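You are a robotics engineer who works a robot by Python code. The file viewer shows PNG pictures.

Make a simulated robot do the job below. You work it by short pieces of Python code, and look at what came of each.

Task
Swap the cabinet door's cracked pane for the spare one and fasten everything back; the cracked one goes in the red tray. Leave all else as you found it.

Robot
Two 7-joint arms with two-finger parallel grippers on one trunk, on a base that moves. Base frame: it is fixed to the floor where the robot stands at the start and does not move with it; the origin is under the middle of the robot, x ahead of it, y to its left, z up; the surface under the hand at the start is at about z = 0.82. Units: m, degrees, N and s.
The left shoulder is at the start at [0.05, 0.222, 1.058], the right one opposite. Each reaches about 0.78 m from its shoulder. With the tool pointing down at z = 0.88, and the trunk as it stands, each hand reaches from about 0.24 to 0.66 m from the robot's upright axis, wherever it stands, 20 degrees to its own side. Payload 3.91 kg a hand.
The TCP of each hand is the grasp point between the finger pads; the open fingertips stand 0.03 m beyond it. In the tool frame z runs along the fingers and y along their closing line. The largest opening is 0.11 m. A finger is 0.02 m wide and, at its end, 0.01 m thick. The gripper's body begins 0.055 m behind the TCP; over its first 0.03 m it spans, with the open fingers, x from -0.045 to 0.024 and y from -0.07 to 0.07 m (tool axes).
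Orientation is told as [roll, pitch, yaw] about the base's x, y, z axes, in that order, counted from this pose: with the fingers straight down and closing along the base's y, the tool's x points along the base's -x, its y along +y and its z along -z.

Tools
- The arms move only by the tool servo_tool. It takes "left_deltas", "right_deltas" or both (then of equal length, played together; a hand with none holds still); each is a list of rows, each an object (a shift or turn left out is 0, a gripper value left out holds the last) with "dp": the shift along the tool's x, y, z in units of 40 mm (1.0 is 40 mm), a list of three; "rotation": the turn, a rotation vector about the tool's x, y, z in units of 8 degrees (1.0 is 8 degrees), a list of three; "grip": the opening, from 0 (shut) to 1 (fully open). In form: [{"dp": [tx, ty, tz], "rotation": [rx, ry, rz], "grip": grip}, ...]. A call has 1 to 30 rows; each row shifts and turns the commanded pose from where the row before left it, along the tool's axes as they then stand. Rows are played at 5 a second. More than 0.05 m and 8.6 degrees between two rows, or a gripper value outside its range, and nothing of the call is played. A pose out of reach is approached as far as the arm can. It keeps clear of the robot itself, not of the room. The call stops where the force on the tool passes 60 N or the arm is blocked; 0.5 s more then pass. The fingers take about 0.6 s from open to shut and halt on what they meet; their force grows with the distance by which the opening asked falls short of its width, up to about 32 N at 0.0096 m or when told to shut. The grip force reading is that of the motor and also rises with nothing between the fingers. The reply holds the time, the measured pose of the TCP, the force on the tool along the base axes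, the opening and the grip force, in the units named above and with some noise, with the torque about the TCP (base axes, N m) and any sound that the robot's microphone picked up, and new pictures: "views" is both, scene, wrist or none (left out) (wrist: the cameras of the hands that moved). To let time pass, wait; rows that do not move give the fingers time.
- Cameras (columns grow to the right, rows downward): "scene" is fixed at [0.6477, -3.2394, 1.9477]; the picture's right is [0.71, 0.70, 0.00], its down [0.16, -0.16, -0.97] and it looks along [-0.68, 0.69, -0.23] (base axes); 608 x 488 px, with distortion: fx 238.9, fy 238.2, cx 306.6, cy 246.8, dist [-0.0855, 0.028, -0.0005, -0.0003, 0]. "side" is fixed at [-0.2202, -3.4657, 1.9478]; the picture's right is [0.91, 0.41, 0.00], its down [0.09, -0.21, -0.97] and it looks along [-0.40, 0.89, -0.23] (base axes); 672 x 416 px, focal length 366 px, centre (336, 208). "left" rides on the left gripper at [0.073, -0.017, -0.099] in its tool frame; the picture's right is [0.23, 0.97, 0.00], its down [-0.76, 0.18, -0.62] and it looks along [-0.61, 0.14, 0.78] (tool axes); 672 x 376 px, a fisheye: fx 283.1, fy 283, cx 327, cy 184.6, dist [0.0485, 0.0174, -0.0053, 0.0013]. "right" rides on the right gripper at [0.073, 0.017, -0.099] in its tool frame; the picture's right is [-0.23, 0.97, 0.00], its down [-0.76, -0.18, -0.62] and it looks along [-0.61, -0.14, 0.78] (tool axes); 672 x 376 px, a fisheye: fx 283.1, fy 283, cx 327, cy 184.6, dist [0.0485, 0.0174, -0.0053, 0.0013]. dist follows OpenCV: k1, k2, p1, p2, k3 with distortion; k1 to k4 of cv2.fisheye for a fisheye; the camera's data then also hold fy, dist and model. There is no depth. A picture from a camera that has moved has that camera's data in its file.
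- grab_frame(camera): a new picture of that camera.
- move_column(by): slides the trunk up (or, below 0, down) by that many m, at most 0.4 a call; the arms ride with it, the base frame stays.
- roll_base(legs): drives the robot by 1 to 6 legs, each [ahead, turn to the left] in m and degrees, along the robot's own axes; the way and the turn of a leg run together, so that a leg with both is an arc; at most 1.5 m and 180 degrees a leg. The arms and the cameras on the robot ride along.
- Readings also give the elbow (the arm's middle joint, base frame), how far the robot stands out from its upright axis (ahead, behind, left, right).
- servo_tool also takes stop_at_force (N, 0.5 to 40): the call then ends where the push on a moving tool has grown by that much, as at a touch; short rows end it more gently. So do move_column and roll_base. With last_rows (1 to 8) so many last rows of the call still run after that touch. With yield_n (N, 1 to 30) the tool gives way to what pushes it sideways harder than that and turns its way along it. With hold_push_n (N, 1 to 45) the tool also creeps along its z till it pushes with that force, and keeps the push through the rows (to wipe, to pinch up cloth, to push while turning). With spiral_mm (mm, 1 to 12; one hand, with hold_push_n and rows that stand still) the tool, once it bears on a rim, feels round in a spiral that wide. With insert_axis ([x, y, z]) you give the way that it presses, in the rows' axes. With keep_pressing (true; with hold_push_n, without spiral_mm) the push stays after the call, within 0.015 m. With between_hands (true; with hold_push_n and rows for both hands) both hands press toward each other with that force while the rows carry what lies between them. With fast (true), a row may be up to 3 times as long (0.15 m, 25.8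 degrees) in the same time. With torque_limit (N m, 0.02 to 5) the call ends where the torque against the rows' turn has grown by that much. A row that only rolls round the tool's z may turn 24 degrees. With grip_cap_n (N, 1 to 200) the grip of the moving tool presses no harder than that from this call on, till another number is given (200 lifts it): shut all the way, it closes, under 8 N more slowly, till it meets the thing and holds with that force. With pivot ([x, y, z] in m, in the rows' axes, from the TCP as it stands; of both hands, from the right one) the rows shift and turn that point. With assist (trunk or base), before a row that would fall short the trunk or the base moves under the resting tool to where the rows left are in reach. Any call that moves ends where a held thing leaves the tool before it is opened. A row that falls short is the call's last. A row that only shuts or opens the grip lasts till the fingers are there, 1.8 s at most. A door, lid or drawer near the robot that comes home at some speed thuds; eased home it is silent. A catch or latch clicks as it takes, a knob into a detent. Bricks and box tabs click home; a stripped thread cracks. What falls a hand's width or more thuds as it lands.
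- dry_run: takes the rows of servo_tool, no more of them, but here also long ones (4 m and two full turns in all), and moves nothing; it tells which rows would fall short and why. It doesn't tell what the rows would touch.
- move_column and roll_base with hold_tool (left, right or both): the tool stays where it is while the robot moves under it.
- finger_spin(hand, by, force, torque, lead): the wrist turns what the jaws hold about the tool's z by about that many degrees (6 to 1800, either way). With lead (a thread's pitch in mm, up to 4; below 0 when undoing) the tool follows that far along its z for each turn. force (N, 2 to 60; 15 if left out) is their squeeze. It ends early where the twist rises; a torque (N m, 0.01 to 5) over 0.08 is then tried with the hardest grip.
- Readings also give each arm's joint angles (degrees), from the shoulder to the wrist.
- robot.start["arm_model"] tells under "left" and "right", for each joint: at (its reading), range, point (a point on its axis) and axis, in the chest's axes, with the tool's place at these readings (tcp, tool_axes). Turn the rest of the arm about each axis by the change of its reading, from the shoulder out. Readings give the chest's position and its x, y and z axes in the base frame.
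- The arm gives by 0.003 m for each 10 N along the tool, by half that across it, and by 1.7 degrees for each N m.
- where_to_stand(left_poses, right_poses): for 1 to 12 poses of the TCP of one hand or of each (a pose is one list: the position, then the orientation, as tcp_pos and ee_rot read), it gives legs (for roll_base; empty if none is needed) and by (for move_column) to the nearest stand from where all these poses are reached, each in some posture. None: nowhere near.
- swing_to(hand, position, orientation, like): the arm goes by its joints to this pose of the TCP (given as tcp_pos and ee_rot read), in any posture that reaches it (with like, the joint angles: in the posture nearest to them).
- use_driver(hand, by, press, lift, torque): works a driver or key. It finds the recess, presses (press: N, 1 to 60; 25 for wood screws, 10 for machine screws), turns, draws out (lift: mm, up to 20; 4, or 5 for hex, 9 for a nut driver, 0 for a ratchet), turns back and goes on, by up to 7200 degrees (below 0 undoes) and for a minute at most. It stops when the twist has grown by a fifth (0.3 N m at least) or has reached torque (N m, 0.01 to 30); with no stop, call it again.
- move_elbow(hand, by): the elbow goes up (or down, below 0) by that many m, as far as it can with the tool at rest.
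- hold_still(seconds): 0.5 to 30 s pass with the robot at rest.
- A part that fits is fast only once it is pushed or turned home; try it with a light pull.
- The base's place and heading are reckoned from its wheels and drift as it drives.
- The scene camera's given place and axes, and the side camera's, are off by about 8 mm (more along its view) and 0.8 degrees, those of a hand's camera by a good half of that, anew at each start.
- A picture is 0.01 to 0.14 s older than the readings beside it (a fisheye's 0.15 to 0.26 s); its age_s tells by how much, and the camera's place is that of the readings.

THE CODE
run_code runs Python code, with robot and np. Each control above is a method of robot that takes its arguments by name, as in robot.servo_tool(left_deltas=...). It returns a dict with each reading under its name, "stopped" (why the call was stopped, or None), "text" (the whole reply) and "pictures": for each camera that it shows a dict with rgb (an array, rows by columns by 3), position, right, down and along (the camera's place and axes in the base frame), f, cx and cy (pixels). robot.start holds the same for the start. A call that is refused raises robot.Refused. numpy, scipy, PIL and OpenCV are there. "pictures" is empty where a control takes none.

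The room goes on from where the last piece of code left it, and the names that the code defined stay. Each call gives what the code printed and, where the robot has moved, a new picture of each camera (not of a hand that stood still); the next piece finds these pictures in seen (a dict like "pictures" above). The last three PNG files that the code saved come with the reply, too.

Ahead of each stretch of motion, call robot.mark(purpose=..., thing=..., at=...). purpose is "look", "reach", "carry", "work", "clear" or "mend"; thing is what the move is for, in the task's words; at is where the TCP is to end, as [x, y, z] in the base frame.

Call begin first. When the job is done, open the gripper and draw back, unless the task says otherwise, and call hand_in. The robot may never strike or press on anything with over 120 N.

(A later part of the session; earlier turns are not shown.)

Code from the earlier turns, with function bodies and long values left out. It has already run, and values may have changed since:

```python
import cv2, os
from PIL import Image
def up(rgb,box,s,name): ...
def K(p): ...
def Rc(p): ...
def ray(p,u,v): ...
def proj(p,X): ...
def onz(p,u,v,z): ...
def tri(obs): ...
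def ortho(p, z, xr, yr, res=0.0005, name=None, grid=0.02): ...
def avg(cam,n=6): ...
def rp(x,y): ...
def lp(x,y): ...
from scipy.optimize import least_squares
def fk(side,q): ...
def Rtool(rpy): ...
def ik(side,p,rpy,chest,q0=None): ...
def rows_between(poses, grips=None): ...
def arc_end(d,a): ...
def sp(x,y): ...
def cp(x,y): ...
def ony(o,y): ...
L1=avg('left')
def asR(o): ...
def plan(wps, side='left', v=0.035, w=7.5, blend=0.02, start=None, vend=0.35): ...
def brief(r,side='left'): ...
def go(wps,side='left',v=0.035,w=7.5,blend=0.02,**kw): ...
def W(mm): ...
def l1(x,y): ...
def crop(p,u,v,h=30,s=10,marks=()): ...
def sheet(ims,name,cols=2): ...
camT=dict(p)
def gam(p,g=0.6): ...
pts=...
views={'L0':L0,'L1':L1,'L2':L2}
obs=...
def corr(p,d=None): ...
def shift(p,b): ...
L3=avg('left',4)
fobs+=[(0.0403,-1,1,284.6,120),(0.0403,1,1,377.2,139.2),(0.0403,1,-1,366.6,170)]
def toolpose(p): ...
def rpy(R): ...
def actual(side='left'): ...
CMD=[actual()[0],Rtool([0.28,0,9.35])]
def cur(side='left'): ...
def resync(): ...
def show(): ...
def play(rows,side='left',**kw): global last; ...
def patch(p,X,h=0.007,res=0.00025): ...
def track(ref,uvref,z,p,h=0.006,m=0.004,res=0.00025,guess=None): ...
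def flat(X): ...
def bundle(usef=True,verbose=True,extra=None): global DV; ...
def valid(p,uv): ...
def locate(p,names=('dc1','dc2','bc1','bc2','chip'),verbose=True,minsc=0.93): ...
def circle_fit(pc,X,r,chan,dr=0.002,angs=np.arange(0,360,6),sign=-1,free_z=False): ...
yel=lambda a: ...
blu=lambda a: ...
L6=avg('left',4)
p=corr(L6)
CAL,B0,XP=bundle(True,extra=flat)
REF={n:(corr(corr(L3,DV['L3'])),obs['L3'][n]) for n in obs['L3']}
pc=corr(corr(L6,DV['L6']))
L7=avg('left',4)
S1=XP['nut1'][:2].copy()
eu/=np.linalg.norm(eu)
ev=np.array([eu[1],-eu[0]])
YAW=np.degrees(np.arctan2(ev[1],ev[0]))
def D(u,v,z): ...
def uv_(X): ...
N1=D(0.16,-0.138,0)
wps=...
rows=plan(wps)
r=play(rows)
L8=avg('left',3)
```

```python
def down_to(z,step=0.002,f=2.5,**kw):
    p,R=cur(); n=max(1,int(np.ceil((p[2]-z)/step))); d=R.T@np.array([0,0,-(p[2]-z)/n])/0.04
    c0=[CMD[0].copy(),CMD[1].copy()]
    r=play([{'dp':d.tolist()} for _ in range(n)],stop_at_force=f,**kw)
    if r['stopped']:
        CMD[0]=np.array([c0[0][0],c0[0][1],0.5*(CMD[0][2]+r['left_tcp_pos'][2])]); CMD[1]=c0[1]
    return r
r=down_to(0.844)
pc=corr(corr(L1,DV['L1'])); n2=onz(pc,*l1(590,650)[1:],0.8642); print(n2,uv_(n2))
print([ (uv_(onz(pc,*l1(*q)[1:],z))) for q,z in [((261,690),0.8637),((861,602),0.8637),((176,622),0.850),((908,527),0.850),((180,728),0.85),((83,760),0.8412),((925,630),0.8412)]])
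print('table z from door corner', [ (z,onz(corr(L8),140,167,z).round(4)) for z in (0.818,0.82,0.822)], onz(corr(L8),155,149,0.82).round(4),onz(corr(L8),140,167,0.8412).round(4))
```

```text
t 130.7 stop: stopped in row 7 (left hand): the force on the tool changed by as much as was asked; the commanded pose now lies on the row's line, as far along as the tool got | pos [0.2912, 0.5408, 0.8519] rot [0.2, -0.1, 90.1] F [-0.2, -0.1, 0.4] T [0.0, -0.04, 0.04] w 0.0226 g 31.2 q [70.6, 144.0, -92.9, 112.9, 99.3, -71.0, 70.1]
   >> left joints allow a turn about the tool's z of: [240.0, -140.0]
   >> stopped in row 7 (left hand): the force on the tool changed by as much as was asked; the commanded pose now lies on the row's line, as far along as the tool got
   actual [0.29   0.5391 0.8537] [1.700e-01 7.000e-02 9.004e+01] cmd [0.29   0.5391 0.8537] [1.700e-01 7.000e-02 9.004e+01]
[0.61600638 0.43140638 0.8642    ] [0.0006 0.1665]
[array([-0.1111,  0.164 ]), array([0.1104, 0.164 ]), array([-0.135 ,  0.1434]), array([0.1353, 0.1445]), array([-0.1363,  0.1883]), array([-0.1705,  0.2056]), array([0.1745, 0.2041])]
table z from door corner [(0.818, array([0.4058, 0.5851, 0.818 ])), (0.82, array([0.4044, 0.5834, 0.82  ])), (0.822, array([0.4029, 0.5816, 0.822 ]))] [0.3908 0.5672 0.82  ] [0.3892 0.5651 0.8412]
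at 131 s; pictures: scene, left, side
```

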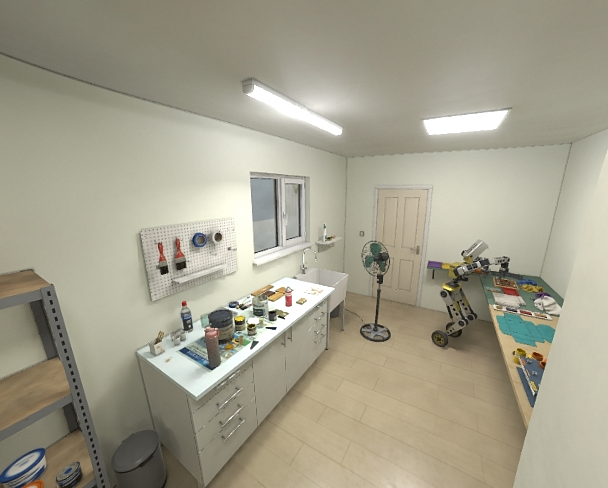

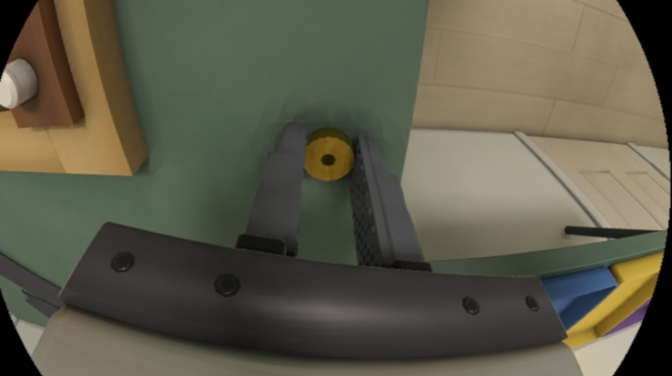

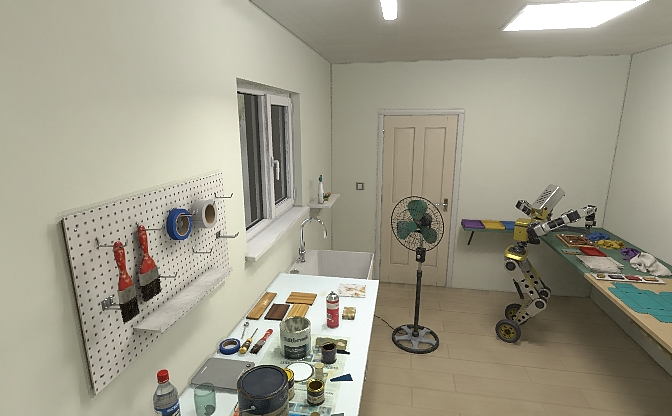

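```python
N1=CMD[0].copy(); print(N1)
def grip(mm,n=1,**kw): return play([{'grip':W(mm)}]+[{}]*(n-1),**kw)
robot.mark(purpose='clear',thing="the near thumb nut",at=N1.tolist())
grip(40)
S2=np.array([0.616,0.4314])
wps=[([N1[0],N1[1],0.915],82),([S2[0],S2[1],0.925],15),([S2[0],S2[1],0.897],YAW,None,0.02)]
rows=plan(wps); print(len(rows),robot.dry_run(left_deltas=rows)['text'])
robot.mark(purpose='reach',thing="the far thumb nut",at=[S2[0],S2[1],0.882])
r=play(rows)
L9=avg('left',4); up(L9['rgb'],(0,0,672,376),2,'a.png')
c=corr(camT); t,R=toolpose(L9); 
print(circle_fit(corr(L9),np.r_[S2,0.8642],0.012,yel,dr=0.004))
ortho(corr(L9),0.8412,(0.52,0.70),(0.24,0.62),res=0.0003,name='b.png',grid=0.01)
```

```text
[0.28959531 0.53915063 0.85278494]
t 131.3 stop: None | pos [0.2912, 0.5408, 0.8518] rot [0.2, -0.1, 90.1] F [0.1, 1.2, -0.2] T [0.02, 0.01, 0.01] w 0.0399 g 0.1 q [70.6, 144.0, -92.9, 112.9, 99.3, -70.9, 70.1]
   >> left_mean force: [0.02, 0.11, 0.01]
   >> right_mean force: [-0.32, 0.31, -0.08]
   >> left joints allow a turn about the tool's z of: [240.0, -140.0]
   actual [0.29   0.5391 0.8536] [1.700e-01 7.000e-02 9.003e+01] cmd [0.2896 0.5392 0.8528] [ 0.  0. 90.]
15 every row is in reach
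t 134.6 stop: None | pos [0.6187, 0.4328, 0.8969] rot [0.2, 0.1, 9.6] F [0.0, 0.4, 0.2] T [0.0, 0.04, 0.02] w 0.0399 g 0.1 q [60.0, 80.4, -49.4, 79.5, 83.0, -100.0, 19.6]
   >> left joints allow a turn about the tool's z of: [190.0, -150.0]
   actual [0.6169 0.4316 0.8962] [0.18 0.13 9.58] cmd [0.616  0.4314 0.897 ] [0.   0.   9.36]
(array([0.61722375, 0.43140405, 0.01324673]), np.float64(0.0024663529633649917))
at 135 s; pictures: scene, left, side, a.png, b.png
```

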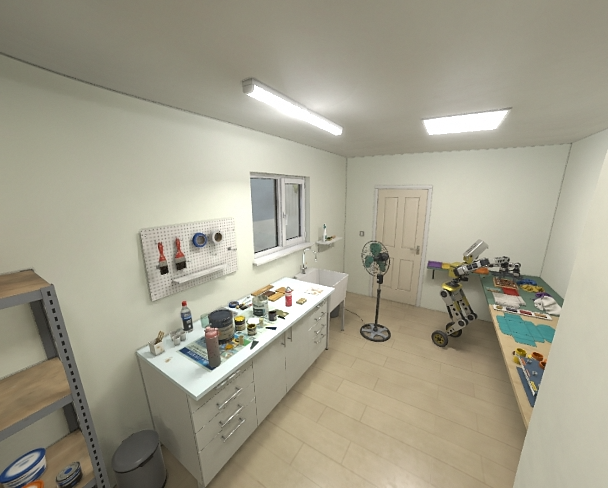

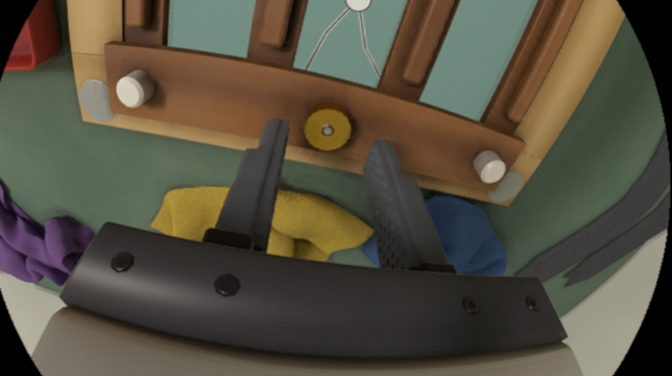

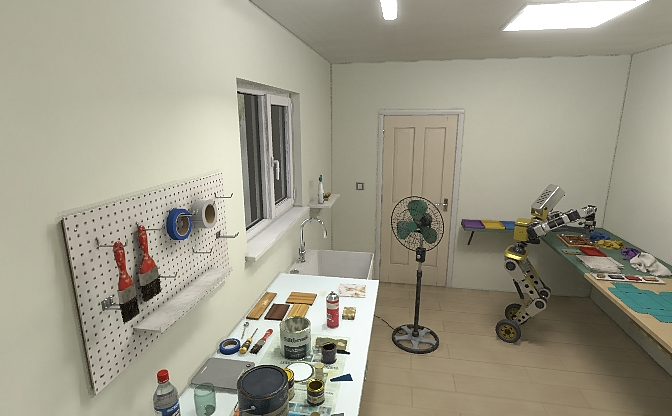

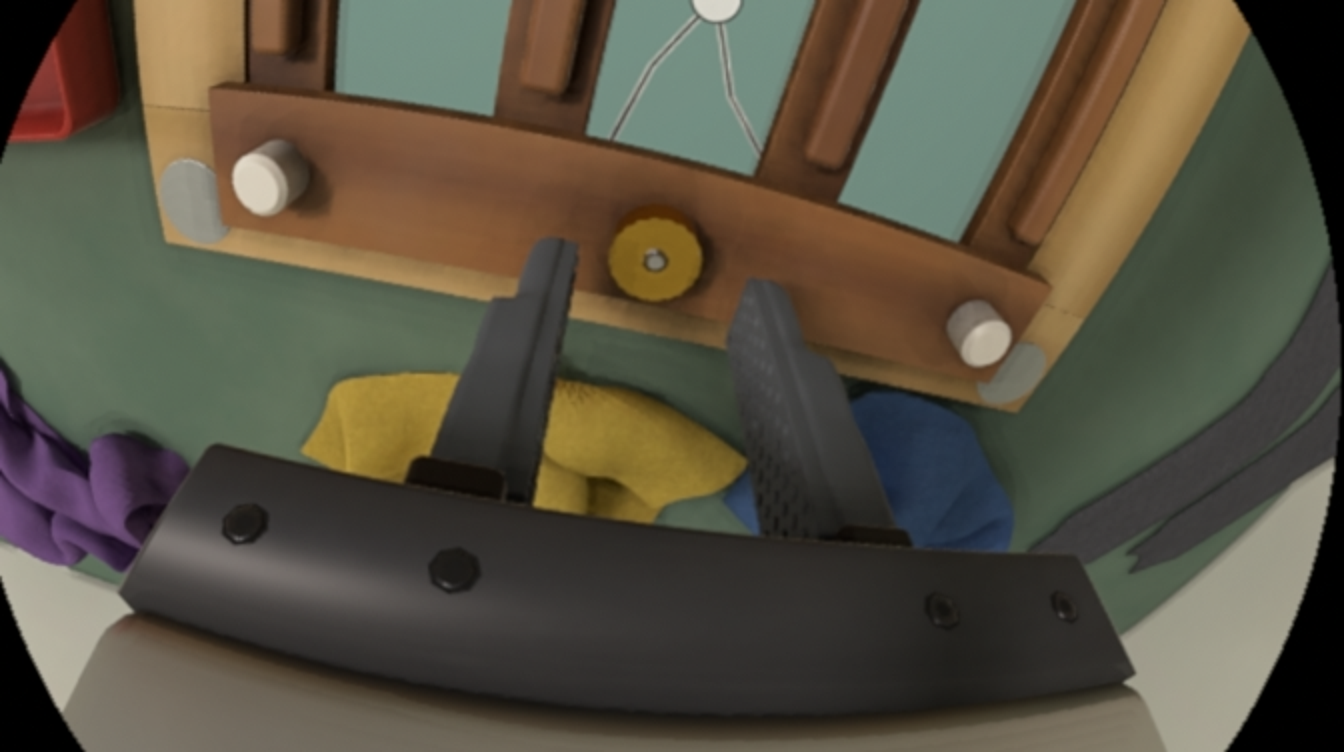

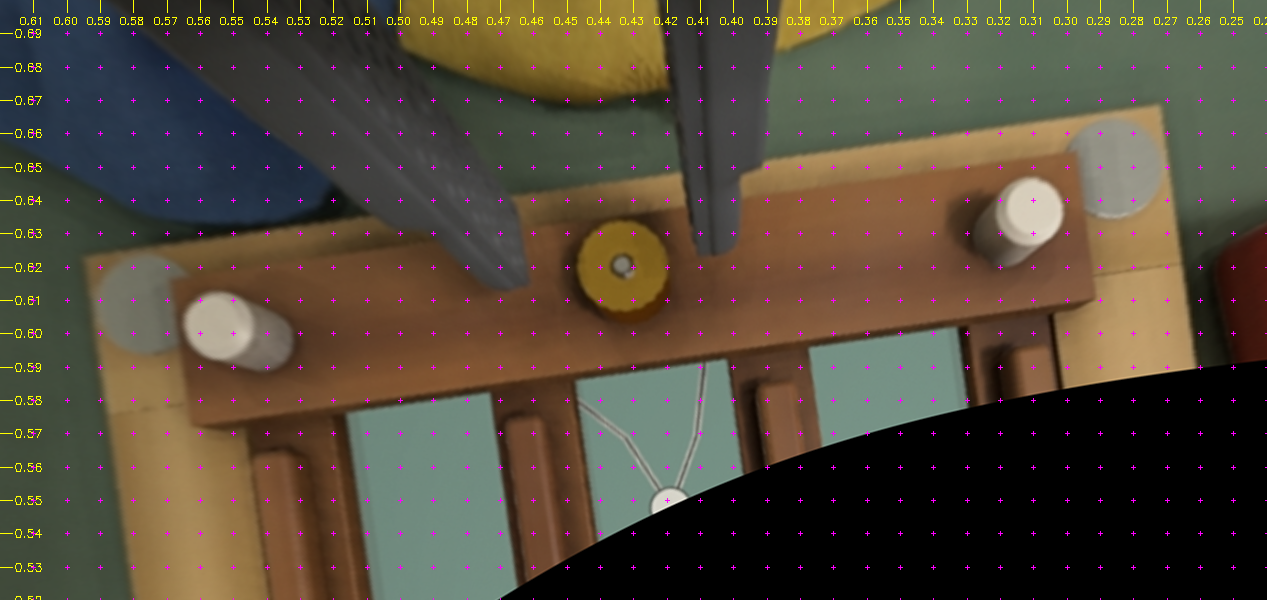

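```python
g=robot.grab_frame(camera='left')['pictures']['left']; print(g['age_s'],L9['age_s'],np.abs(g['rgb'].astype(int)-L9['rgb']).mean())
r=robot.hold_still(seconds=0.5); last=r; brief(r); print(r['chest position'],r['chest axes']); show()
L10=avg('left',4); print(L10['age_s'],np.abs(L10['rgb'].astype(int)-L9['rgb']).mean())
for p in (L9,L10):
    for z in (0.8642,0.856):
        X=onz(corr(p),327.7,129.5,z); print(z,X.round(4),circle_fit(corr(p),X,0.012,yel,dr=0.002))
t,R,_=fk('left',r['left_joint angles']); print(np.array(r['chest position'])+np.array(r['chest axes']).T@t, np.array(r['chest position'])+np.array(r['chest axes'])@t)
```

```text
0.255 0.255 4.183587153833164
t 135.1 stop: None | pos [0.6186, 0.4327, 0.897] rot [0.2, 0.0, 9.7] F [-0.3, -0.4, 0.3] T [0.02, -0.04, 0.01] w 0.0399 g 0.1 q [60.0, 80.4, -49.4, 79.6, 83.0, -100.0, 19.7]
   >> left_mean force: [-0.35, 0.03, 0.52]
   >> right_mean force: [-0.1, -0.16, -0.01]
[0.1098, -0.0124, 1.0593] [[0.9736, -0.2281, 0.0], [0.2281, 0.9736, 0.0], [0.0, 0.0, 1.0]]
   actual [0.6168 0.4316 0.8963] [0.17 0.09 9.69] cmd [0.616  0.4314 0.897 ] [0.   0.   9.36]
0.23 9.68808837808173
0.8642 [0.609  0.4285 0.8642] (array([0.60931263, 0.42838208, 0.0113794 ]), np.float64(7.920145689371914e-05))
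0.856 [0.6128 0.4302 0.856 ] (array([0.61321452, 0.43014759, 0.0121336 ]), np.float64(9.391399185439565e-05))
0.8642 [0.609  0.4284 0.8642] (array([0.61028338, 0.42901455, 0.01253601]), np.float64(0.0006979085604365909))
0.856 [0.6129 0.4302 0.856 ] (array([0.61463261, 0.43093696, 0.01208169]), np.float64(0.0005183749495817676))
[0.6192038  0.4321429  0.89535323] [0.36873071 0.61215225 0.89535323]
at 135 s; pictures: scene, side
```

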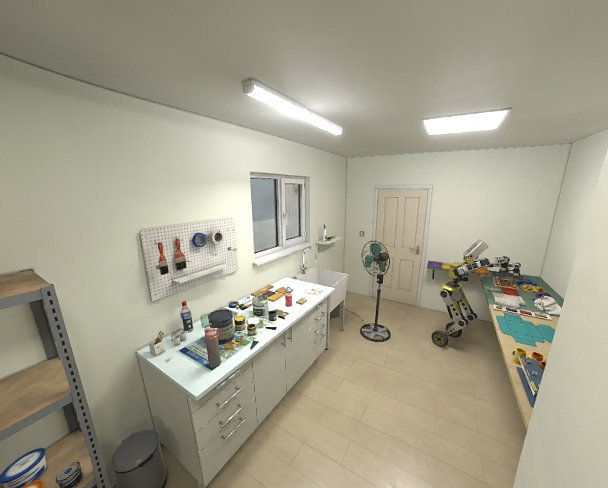

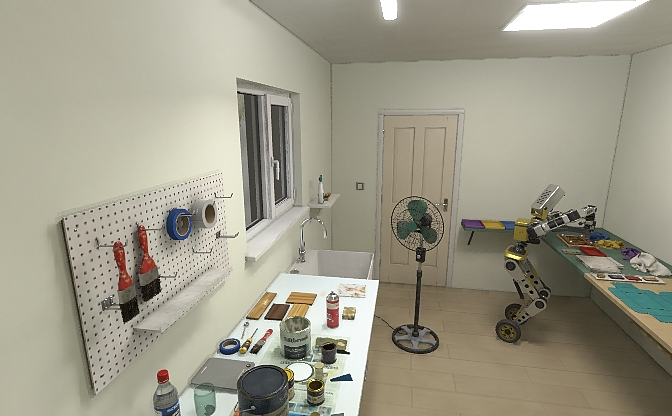

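```python
def find_nut(p,X,r=0.012):
    for dr in (0.005,0.003,0.0015):
        c,e=circle_fit(p,X,r,yel,dr=dr); X=np.array([c[0],c[1],X[2]])
    return X,c[2],e
X,rr,e=find_nut(corr(L10),np.r_[S2,0.8642]); print(X.round(4),rr,e,uv_(X),proj(corr(L10),X))
pts.update({'dc3':D(-0.171,0.204,0.8412),'dc4':D(0.171,0.204,0.8412),'fb1':D(-0.1356,0.144,0.85),'fb2':D(0.1356,0.144,0.85),'knob3':D(-0.1107,0.166,0.8637),'knob4':D(0.1107,0.166,0.8637),'nut2':X})
ns=['dc3','dc4','fb1','fb2','knob3','knob4','nut2']
sheet([crop(gam(L10,0.8),*proj(corr(L10),pts[n]),20,8,[proj(corr(L10),pts[n])]) for n in ns],'a.png',4)
p1=corr(corr(L1,DV['L1']))
sheet([crop(gam(L1,0.8),*proj(p1,pts[n]),20,8,[proj(p1,pts[n])]) for n in ns],'b.png',4)
```

```text
[0.6123 0.43   0.8642] 0.012053246400759722 9.808958935117809e-05 [-0.0002  0.1627] [327.915366   136.07974444]
at 135 s; pictures: a.png, b.png
```

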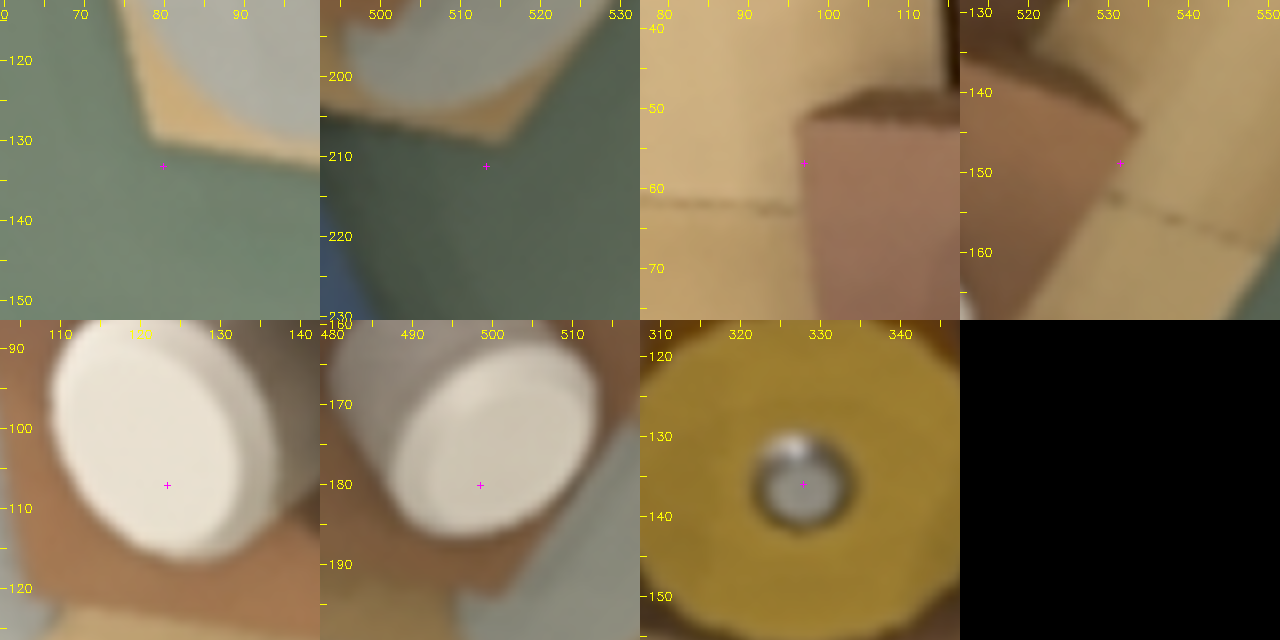

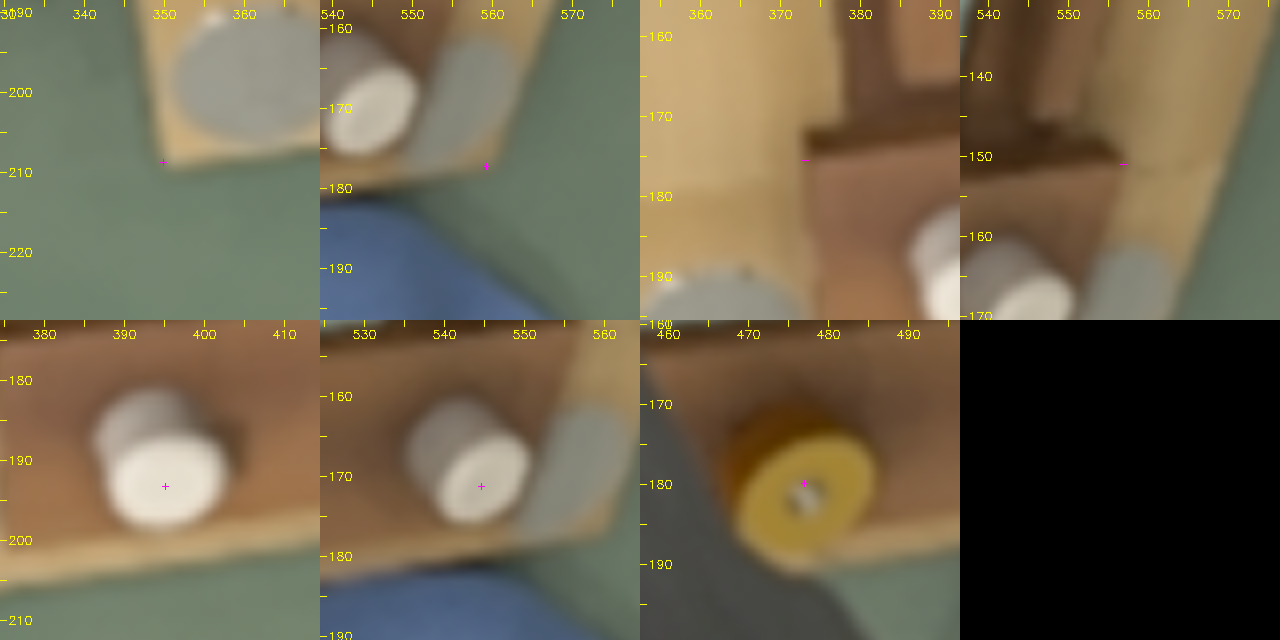

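```python
views['L10']=L10
obs['L10']={'dc3':(78.5,129.7),'dc4':(515,208.5),'fb1':(95.7,51.6),'fb2':(534.2,144.5),'knob3':(122,101.3),'knob4':(500.3,174.8),'nut2':(327.9,136.1)}
obs['L1'].update({'dc3':(349.8,209.4),'dc4':(560,177.4),'fb1':(373.4,175),'fb2':(557,150.8),'knob3':(395.1,192.5),'knob4':(544.8,170.4),'nut2':(477,181.4)})
import inspect
SIG={'L1':[0.003]*3+[0.004]*3,'L2':[0.002]*3+[0.002]*3}
def bundle(usef=True,verbose=True,extra=None):
    global DV
    names=sorted({n for o in obs.values() for n in o}); vn=list(obs)
    x0=np.r_[np.zeros(9),0.03,0.01,0.0,np.zeros(6*len(vn)),np.ravel([pts[n] for n in names])]
    sg=np.array([SIG.get(v,[0.0008]*3+[0.001]*3) for v in vn])
    def unpack(x): return x[:6],x[6:9],x[9:12],x[12:12+6*len(vn)].reshape(-1,6),dict(zip(names,x[12+6*len(vn):].reshape(-1,3)))
    def f(x):
        d,b,fg,dv,X=unpack(x); e=[]
        for k,vv in enumerate(vn):
            p=corr(corr(views[vv],dv[k]),d)
            if vv=='L0': p=shift(p,b)
            ns=list(obs[vv]); e+=list(((proj(p,np.array([X[n] for n in ns]))-np.array([obs[vv][n] for n in ns]))/0.35).ravel())
        if usef:
            c=corr(camT,d)
            for w,s,sx,u,v in fobs: e+=list((proj(c,[sx*fg[1],s*(w/2+fg[2]),fg[0]])-[u,v])/0.8)
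        e+=list(d[:3]/0.004)+list(d[3:]/0.006)+list(b/[0.003,0.003,0.006])+list((fg-[0.03,0.01,0])/[0.001,0.001,0.002])+list((dv/sg).ravel())
        if extra: e+=list(extra(X))
        return np.array(e)
    s=least_squares(f,x0,x_scale=0.001); d,b,fg,dv,X=unpack(s.x); DV=dict(zip(vn,dv))
    if verbose:
        print('cost',s.cost,'n',len(s.fun),'cam dt(tool) mm',(Rc(camT)@d[:3]*1000).round(1),'rot deg',np.degrees(d[3:]).round(2),'base',b.round(4),'fing',fg.round(4))
        for n in names: print(n,X[n].round(4),uv_(X[n]))
    return d,b,X
def flat(X):
    e=[(X[a][2]-X[b][2])/0.0003 for a,b in [('dc1','dc2'),('dc1','dc3'),('dc1','dc4'),('bc1','bc2'),('bc1','fb1'),('bc1','fb2'),('knob1','knob2'),('knob1','knob3'),('knob1','knob4'),('nut1','nut2')]]
    return e+[(X['bc1'][2]-0.850)/0.0005]
CAL,B0,XP=bundle(True,extra=flat)
for v in obs:
    t,R=toolpose(corr(views[v],DV[v])); print(v,t.round(4),rpy(R),toolpose(views[v])[0].round(4))
```

```text
cost 34.9176759998993 n 199 cam dt(tool) mm [-3.1 -1.   7.9] rot deg [0.04 0.45 0.45] base [-0.0007  0.0008 -0.0053] fing [0.0305 0.0096 0.0021]
bc1 [0.4526 0.2669 0.8503] [-0.1351 -0.0214]
bc2 [0.4082 0.5331 0.8504] [ 0.1348 -0.0219]
chip [0.549  0.4196 0.8338] [-0.0001  0.0985]
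dc1 [0.4423 0.2296 0.8413] [-0.1702 -0.0377]
dc2 [0.3868 0.5657 0.8413] [ 0.1704 -0.0378]
dc3 [0.6785 0.2687 0.8413] [-0.17    0.2017]
dc4 [0.6228 0.6039 0.8413] [0.1697 0.2013]
fb1 [0.6135 0.2938 0.8503] [-0.1347  0.1418]
fb2 [0.5693 0.5591 0.8503] [0.1342 0.1412]
knob1 [0.47   0.2948 0.8636] [-0.1104  0.0002]
knob2 [0.4337 0.5119 0.8633] [ 0.1096 -0.0003]
knob3 [0.6309 0.3216 0.8635] [-0.1102  0.1634]
knob4 [0.5946 0.5376 0.8636] [0.1089 0.1627]
nut1 [0.4519 0.4038 0.8639] [0.     0.0001]
nut2 [0.6132 0.4303 0.8639] [0.     0.1636]
L0 [0.3042 0.3261 1.0372] [0.01 0.   0.09] [0.3043 0.326  1.0369]
L1 [0.4805 0.2356 1.0365] [ -0.06   0.2  -13.02] [0.4786 0.2343 1.0371]
L2 [0.4524 0.4043 0.9452] [-0.26 -0.03  8.68] [0.4519 0.4038 0.9449]
L3 [0.4521 0.4041 0.8894] [ 0.34 -0.07  9.31] [0.4519 0.4036 0.8898]
L4 [0.4516 0.4033 0.8798] [ 0.18 -0.    9.34] [0.452  0.4042 0.8801]
L6 [0.4506 0.404  0.8859] [1.2000e-01 1.4000e-01 1.5955e+02] [0.4514 0.4042 0.8861]
L10 [0.6176 0.432  0.8963] [0.19 0.07 9.68] [0.6168 0.4316 0.8963]
at 135 s; pictures: none, as the robot has not moved
```

```python
for n in obs['L3']: REF[n]=(corr(corr(L3,DV['L3'])),obs['L3'][n])
for n in obs['L10']: REF[n]=(corr(corr(L10,DV['L10'])),obs['L10'][n])
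S2=XP['nut2'][:2].copy()
def go(wps,side='left',v=0.035,w=7.5,blend=0.02,settle=2,**kw):
    return play(plan(wps,side,v,w,blend)+[{}]*settle,side,**kw)
def look(names=('dc1','dc2','dc3','dc4'),n=4):
    return locate(avg('left',n),names)
CMD[0]=np.array([0.617,0.4318,0.8965])
r=go([([S2[0],S2[1],0.8818],YAW,W(34),0.01)])
q=look(('dc3','dc4','fb1','fb2')); t,R=toolpose(q); off=R.T@(np.r_[S2,0.858]-t); print('nut in tool',off.round(4))
if np.hypot(off[0],off[1])<0.0016:
    robot.mark(purpose='work',thing="unscrew the far thumb nut",at=[S2[0],S2[1],0.886])
    r=robot.finger_spin(hand='left',by=-1800,force=25,torque=0.6,lead=-1.0); last=r; brief(r); show()
```

```text
t 136.2 stop: None | pos [0.6149, 0.4303, 0.8812] rot [0.3, 0.1, 9.7] F [0.3, 0.8, -0.5] T [-0.04, -0.01, 0.03] w 0.0338 g 0.1 q [57.5, 81.6, -50.2, 81.3, 84.2, -96.9, 20.6]
   >> left_mean force: [0.21, 0.15, 0.12]
   >> right_mean force: [-0.05, 0.46, -0.03]
   >> left joints allow a turn about the tool's z of: [190.0, -150.0]
   actual [0.613  0.4309 0.8811] [0.29 0.03 9.69] cmd [0.6132 0.4303 0.8818] [0.   0.   9.36]
located [0.6138 0.4299 0.882 ] [0.25 0.02 9.72] reported [0.613  0.4309 0.8811] cmd [0.6132 0.4303 0.8818] cost 2.1 [('dc3', np.float32(1.0)), ('dc4', np.float32(0.99)), ('fb1', np.float32(1.0)), ('fb2', np.float32(0.99))]
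nut in tool [0.0005 0.0004 0.024 ]
t 204.6 stop: None | pos [0.6166, 0.432, 0.8842] rot [1.0, 0.0, 139.8] F [-0.1, 0.8, 0.0] T [0.0, -0.03, 0.02] w 0.0361 g 0.0 q [34.6, 71.0, -12.4, 79.5, 70.2, -109.9, 146.9]
   >> left_mean force: [-0.07, 0.11, 0.16]
   >> right_mean force: [0.04, 0.03, -0.04]
   >> fingers rolled: -1030.0
   >> strokes: 7
   actual [0.6153 0.4326 0.8837] [9.8000e-01 1.0000e-01 1.3982e+02] cmd [0.6132 0.4303 0.8818] [0.   0.   9.36]
at 205 s; pictures: scene, left, side
```

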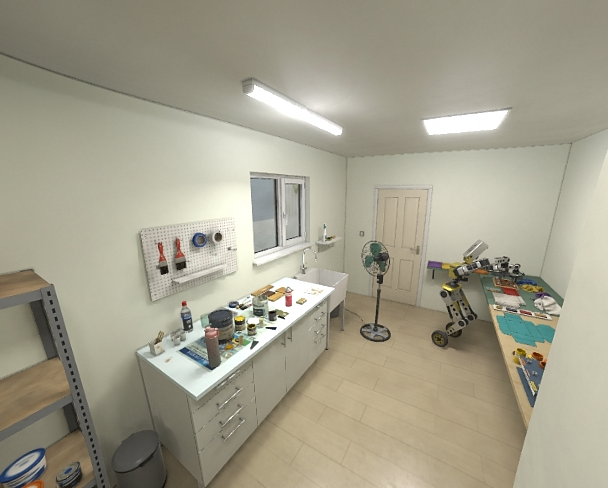

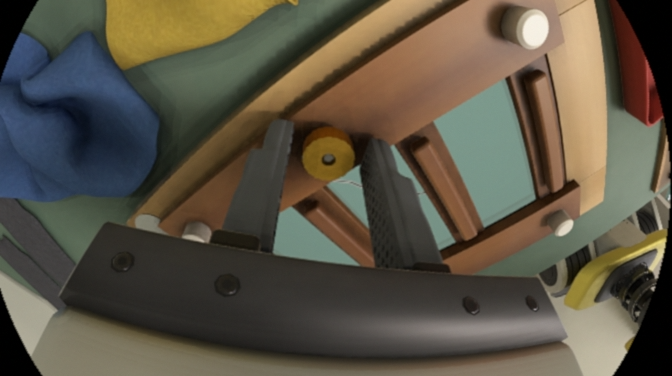

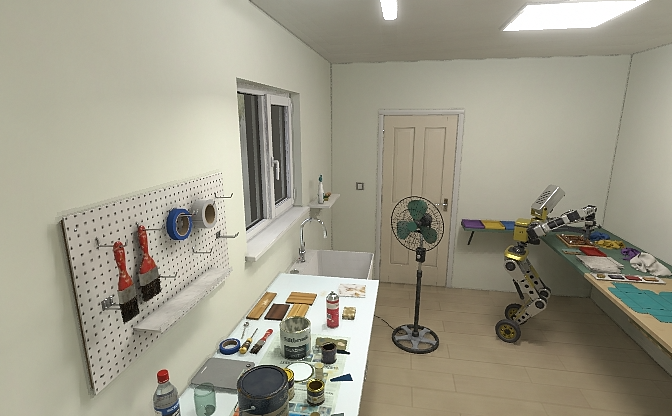

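```python
r=robot.finger_spin(hand='left',by=-1000,force=15,lead=-1.0); last=r; brief(r); show()
```

```text
t 244.6 stop: it has come off its thread and is still held | pos [0.6178, 0.4324, 0.8905] rot [0.8, 0.0, 139.6] F [0.8, 0.6, -1.1] T [0.03, -0.01, 0.01] w 0.023 g 15.4 q [35.2, 69.5, -9.9, 79.4, 67.7, -112.6, 146.1]
   >> fingers rolled: -540.0
   >> strokes: 4
   >> stopped: it has come off its thread and is still held
   actual [0.6145 0.4319 0.8922] [9.0000e-01 8.0000e-02 1.3964e+02] cmd [0.6132 0.4303 0.8818] [0.   0.   9.36]
at 245 s; pictures: scene, left, side
```

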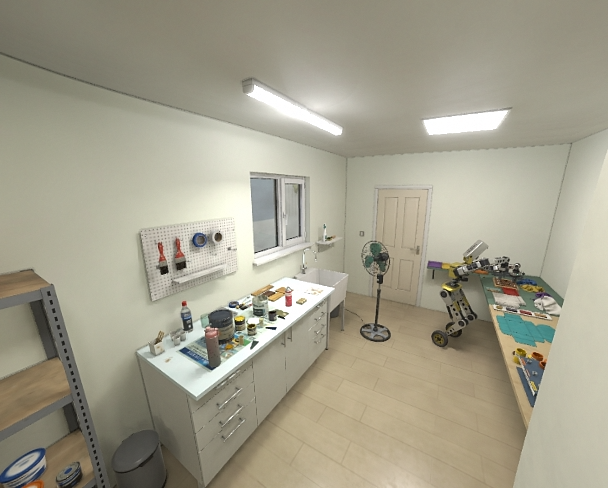

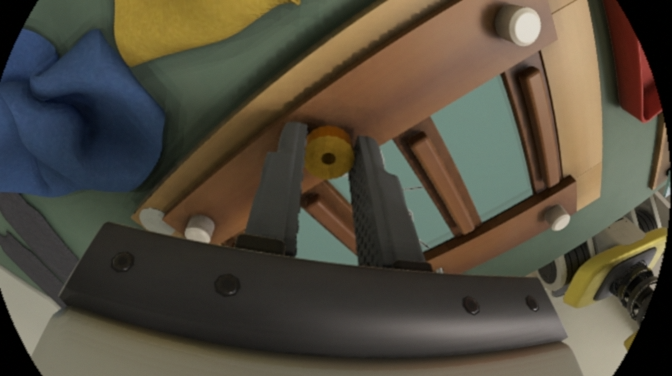

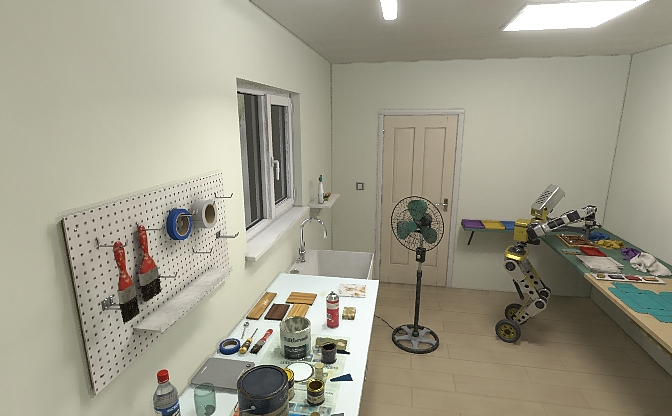

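```python
CMD[0]=np.array([0.6152,0.4319,0.8915]); CMD[1]=Rtool([0.85,0.05,139.6])
N2=D(0.10,-0.138,0)
wps=[([0.6152,0.4319,0.905],[0.85,0.05,139.6],None,0.01),([0.6152,0.4319,0.925],137),([N2[0],N2[1],0.915],101),([N2[0],N2[1],0.859],YAW+90,None,0.02)]
rows=plan(wps); print(len(rows),robot.dry_run(left_deltas=rows)['text'])
robot.mark(purpose='carry',thing="the far thumb nut",at=[N2[0],N2[1],0.852])
r=play(rows)
r=down_to(0.848)
N2=CMD[0].copy(); print(N2)
```

```text
15 every row is in reach
t 248.1 stop: None | pos [0.2998, 0.4792, 0.8575] rot [-0.1, 0.2, 99.4] F [0.9, -0.4, -0.4] T [-0.03, -0.02, -0.01] w 0.0225 g 30.9 q [79.8, 146.7, -90.9, 125.8, 93.4, -79.7, 91.5]
   >> left joints allow a turn about the tool's z of: [260.0, -80.0]
   actual [0.2998 0.4786 0.8582] [1.000e-02 2.600e-01 9.953e+01] cmd [0.2994 0.4799 0.859 ] [ 0.    0.   99.36]
t 249.6 stop: stopped in row 5 (left hand): the force on the tool changed by as much as was asked; the commanded pose now lies on the row's line, as far along as the tool got | pos [0.2994, 0.4801, 0.8531] rot [-0.2, 0.2, 99.5] F [-0.6, 0.4, 0.4] T [-0.02, -0.01, 0.01] w 0.0225 g 30.6 q [79.9, 146.5, -92.0, 125.8, 92.7, -78.9, 91.6]
   >> left joints allow a turn about the tool's z of: [260.0, -80.0]
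   >> stopped in row 5 (left hand): the force on the tool changed by as much as was asked; the commanded pose now lies on the row's line, as far along as the tool got
   actual [0.2991 0.4807 0.8527] [2.000e-02 1.900e-01 9.961e+01] cmd [0.2991 0.4807 0.8527] [2.000e-02 1.900e-01 9.961e+01]
[0.29935156 0.47994914 0.85288225]
at 250 s; pictures: scene, left, side
```

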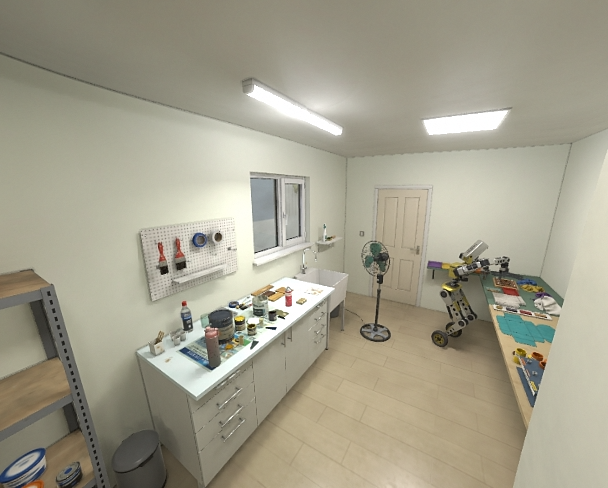

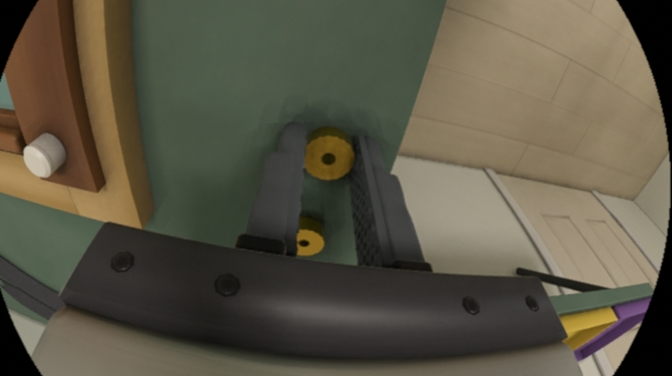

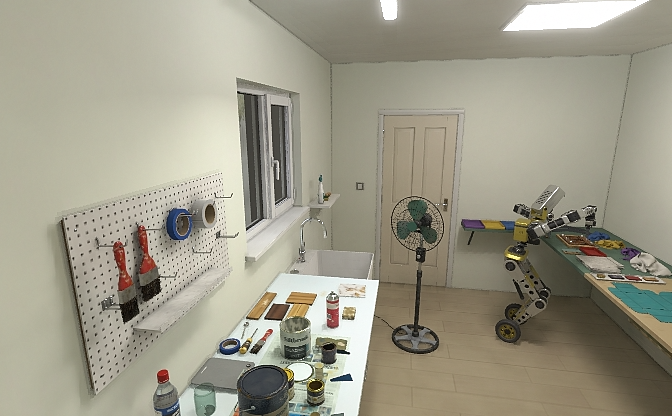

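```python
robot.mark(purpose='clear',thing="the far thumb nut",at=N2.tolist())
grip(40)
wps=[([N2[0],N2[1],0.905],YAW+90,W(44)),(D(0,0,0.915),YAW+90,W(58)),(D(0,0,0.888),YAW+90,None,0.02)]
print(robot.dry_run(left_deltas=plan(wps))['text'])
robot.mark(purpose='reach',thing="the near clamp bar",at=D(0,0,0.873).tolist())
r=go(wps)
L11=avg('left',4); up(L11['rgb'],(0,0,672,376),2,'a.png')
ortho(corr(L11),0.850,(0.39,0.62),(0.28,0.60),res=0.0003,name='b.png',grid=0.01)
```

```text
t 250.2 stop: None | pos [0.2993, 0.4801, 0.8531] rot [-0.2, 0.2, 99.4] F [0.4, 0.6, -0.2] T [-0.01, 0.01, -0.03] w 0.0398 g 0.0 q [79.9, 146.5, -92.0, 125.8, 92.7, -78.9, 91.6]
   >> left_mean force: [0.13, 0.3, -0.05]
   >> right_mean force: [-0.52, -0.27, -0.21]
   >> left joints allow a turn about the tool's z of: [260.0, -80.0]
   actual [0.299  0.4807 0.8527] [2.000e-02 1.900e-01 9.961e+01] cmd [0.2994 0.4799 0.8529] [ 0.    0.   99.36]
every row is in reach
t 252.7 stop: None | pos [0.4537, 0.404, 0.8877] rot [0.1, -0.2, 99.6] F [-0.7, 0.4, -0.4] T [-0.04, 0.01, 0.0] w 0.0579 g 0.0 q [86.7, 112.8, -83.0, 120.9, 93.1, -92.9, 121.0]
   >> left_mean force: [0.07, 0.55, 0.01]
   >> right_mean force: [-0.03, -0.08, -0.44]
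   >> left joints allow a turn about the tool's z of: [290.0, -50.0]
   actual [0.4524 0.4045 0.8882] [ 0.1  -0.18 99.59] cmd [0.4518 0.4037 0.888 ] [ 0.    0.   99.36]
at 253 s; pictures: scene, left, side, a.png, b.png
```

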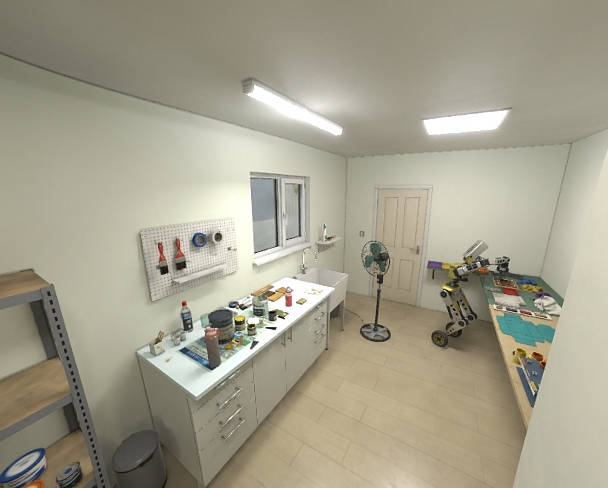

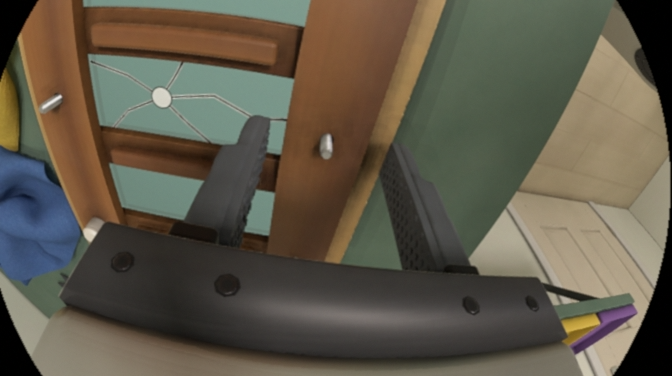

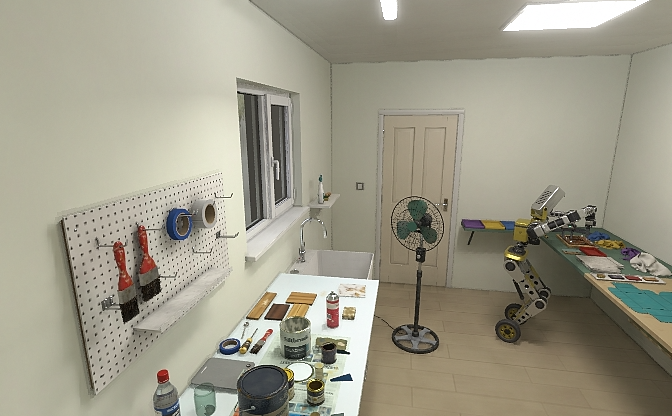

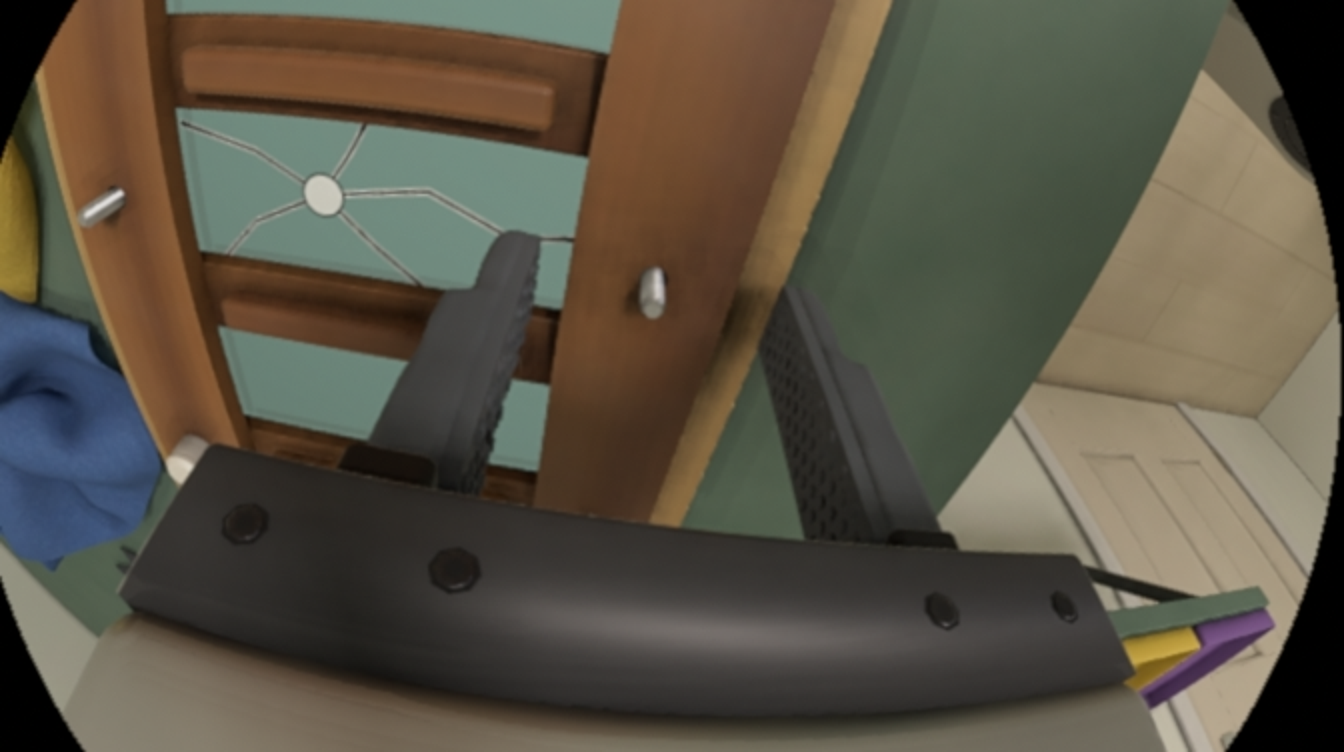

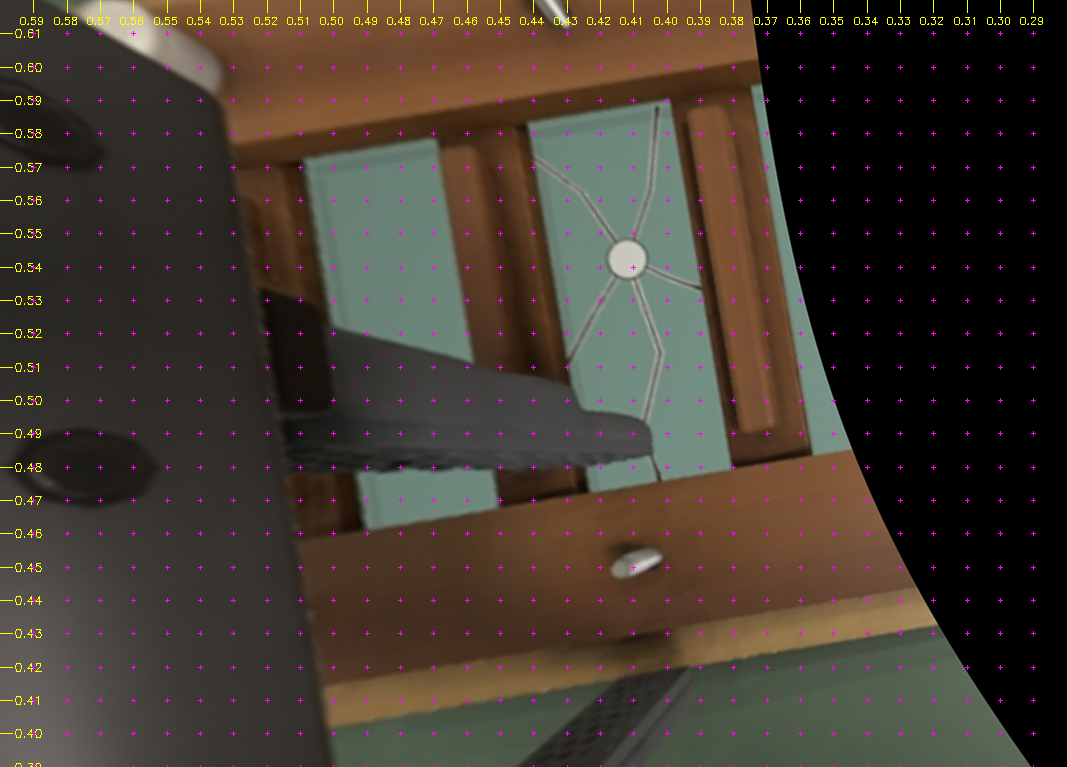

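```python
pc=corr(L11)
a=crop(gam(L11,0.7),326,146,24,14,[proj(pc,np.r_[S1,z]) for z in (0.850,0.8652)])
b=crop(gam(L11,0.7),52,102,24,14,[proj(pc,np.r_[S2,z]) for z in (0.850,0.8652)])
sheet([a,b],'a.png')
def dortho(p,z,ur,vr,res=0.00025,name=None,g=0.7,grid=0.01):
    vs=np.arange(vr[1],vr[0],-res); us=np.arange(ur[1],ur[0],-res)
    U,V=np.meshgrid(us,vs); X=np.concatenate([S1+U[...,None]*eu+V[...,None]*ev,np.full(U.shape+(1,),z)],-1)
    uv=proj(p,X).astype(np.float32); im=cv2.remap(gam(p,g)['rgb'],uv[...,0],uv[...,1],cv2.INTER_CUBIC)
    if grid:
        for v in np.arange(np.ceil(vr[0]/grid)*grid,vr[1],grid):
            r=int(round((vr[1]-v)/res)); cv2.putText(im,'%d'%round(v*1000),(2,r+4),0,0.4,(255,255,0),1)
            for u in np.arange(np.ceil(ur[0]/grid)*grid,ur[1],grid):
                cv2.drawMarker(im,(int(round((ur[1]-u)/res)),r),(255,0,255),cv2.MARKER_CROSS,5,1)
        for u in np.arange(np.ceil(ur[0]/grid)*grid,ur[1],grid):
            cv2.putText(im,'%d'%round(u*1000),(int(round((ur[1]-u)/res))-10,12),0,0.35,(255,255,0),1)
    if name: Image.fromarray(im).save(name)
    return im
dortho(pc,0.850,(-0.08,0.1),(-0.045,0.05),0.00015,'b.png');
```

```text
at 253 s; pictures: a.png, b.png
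```

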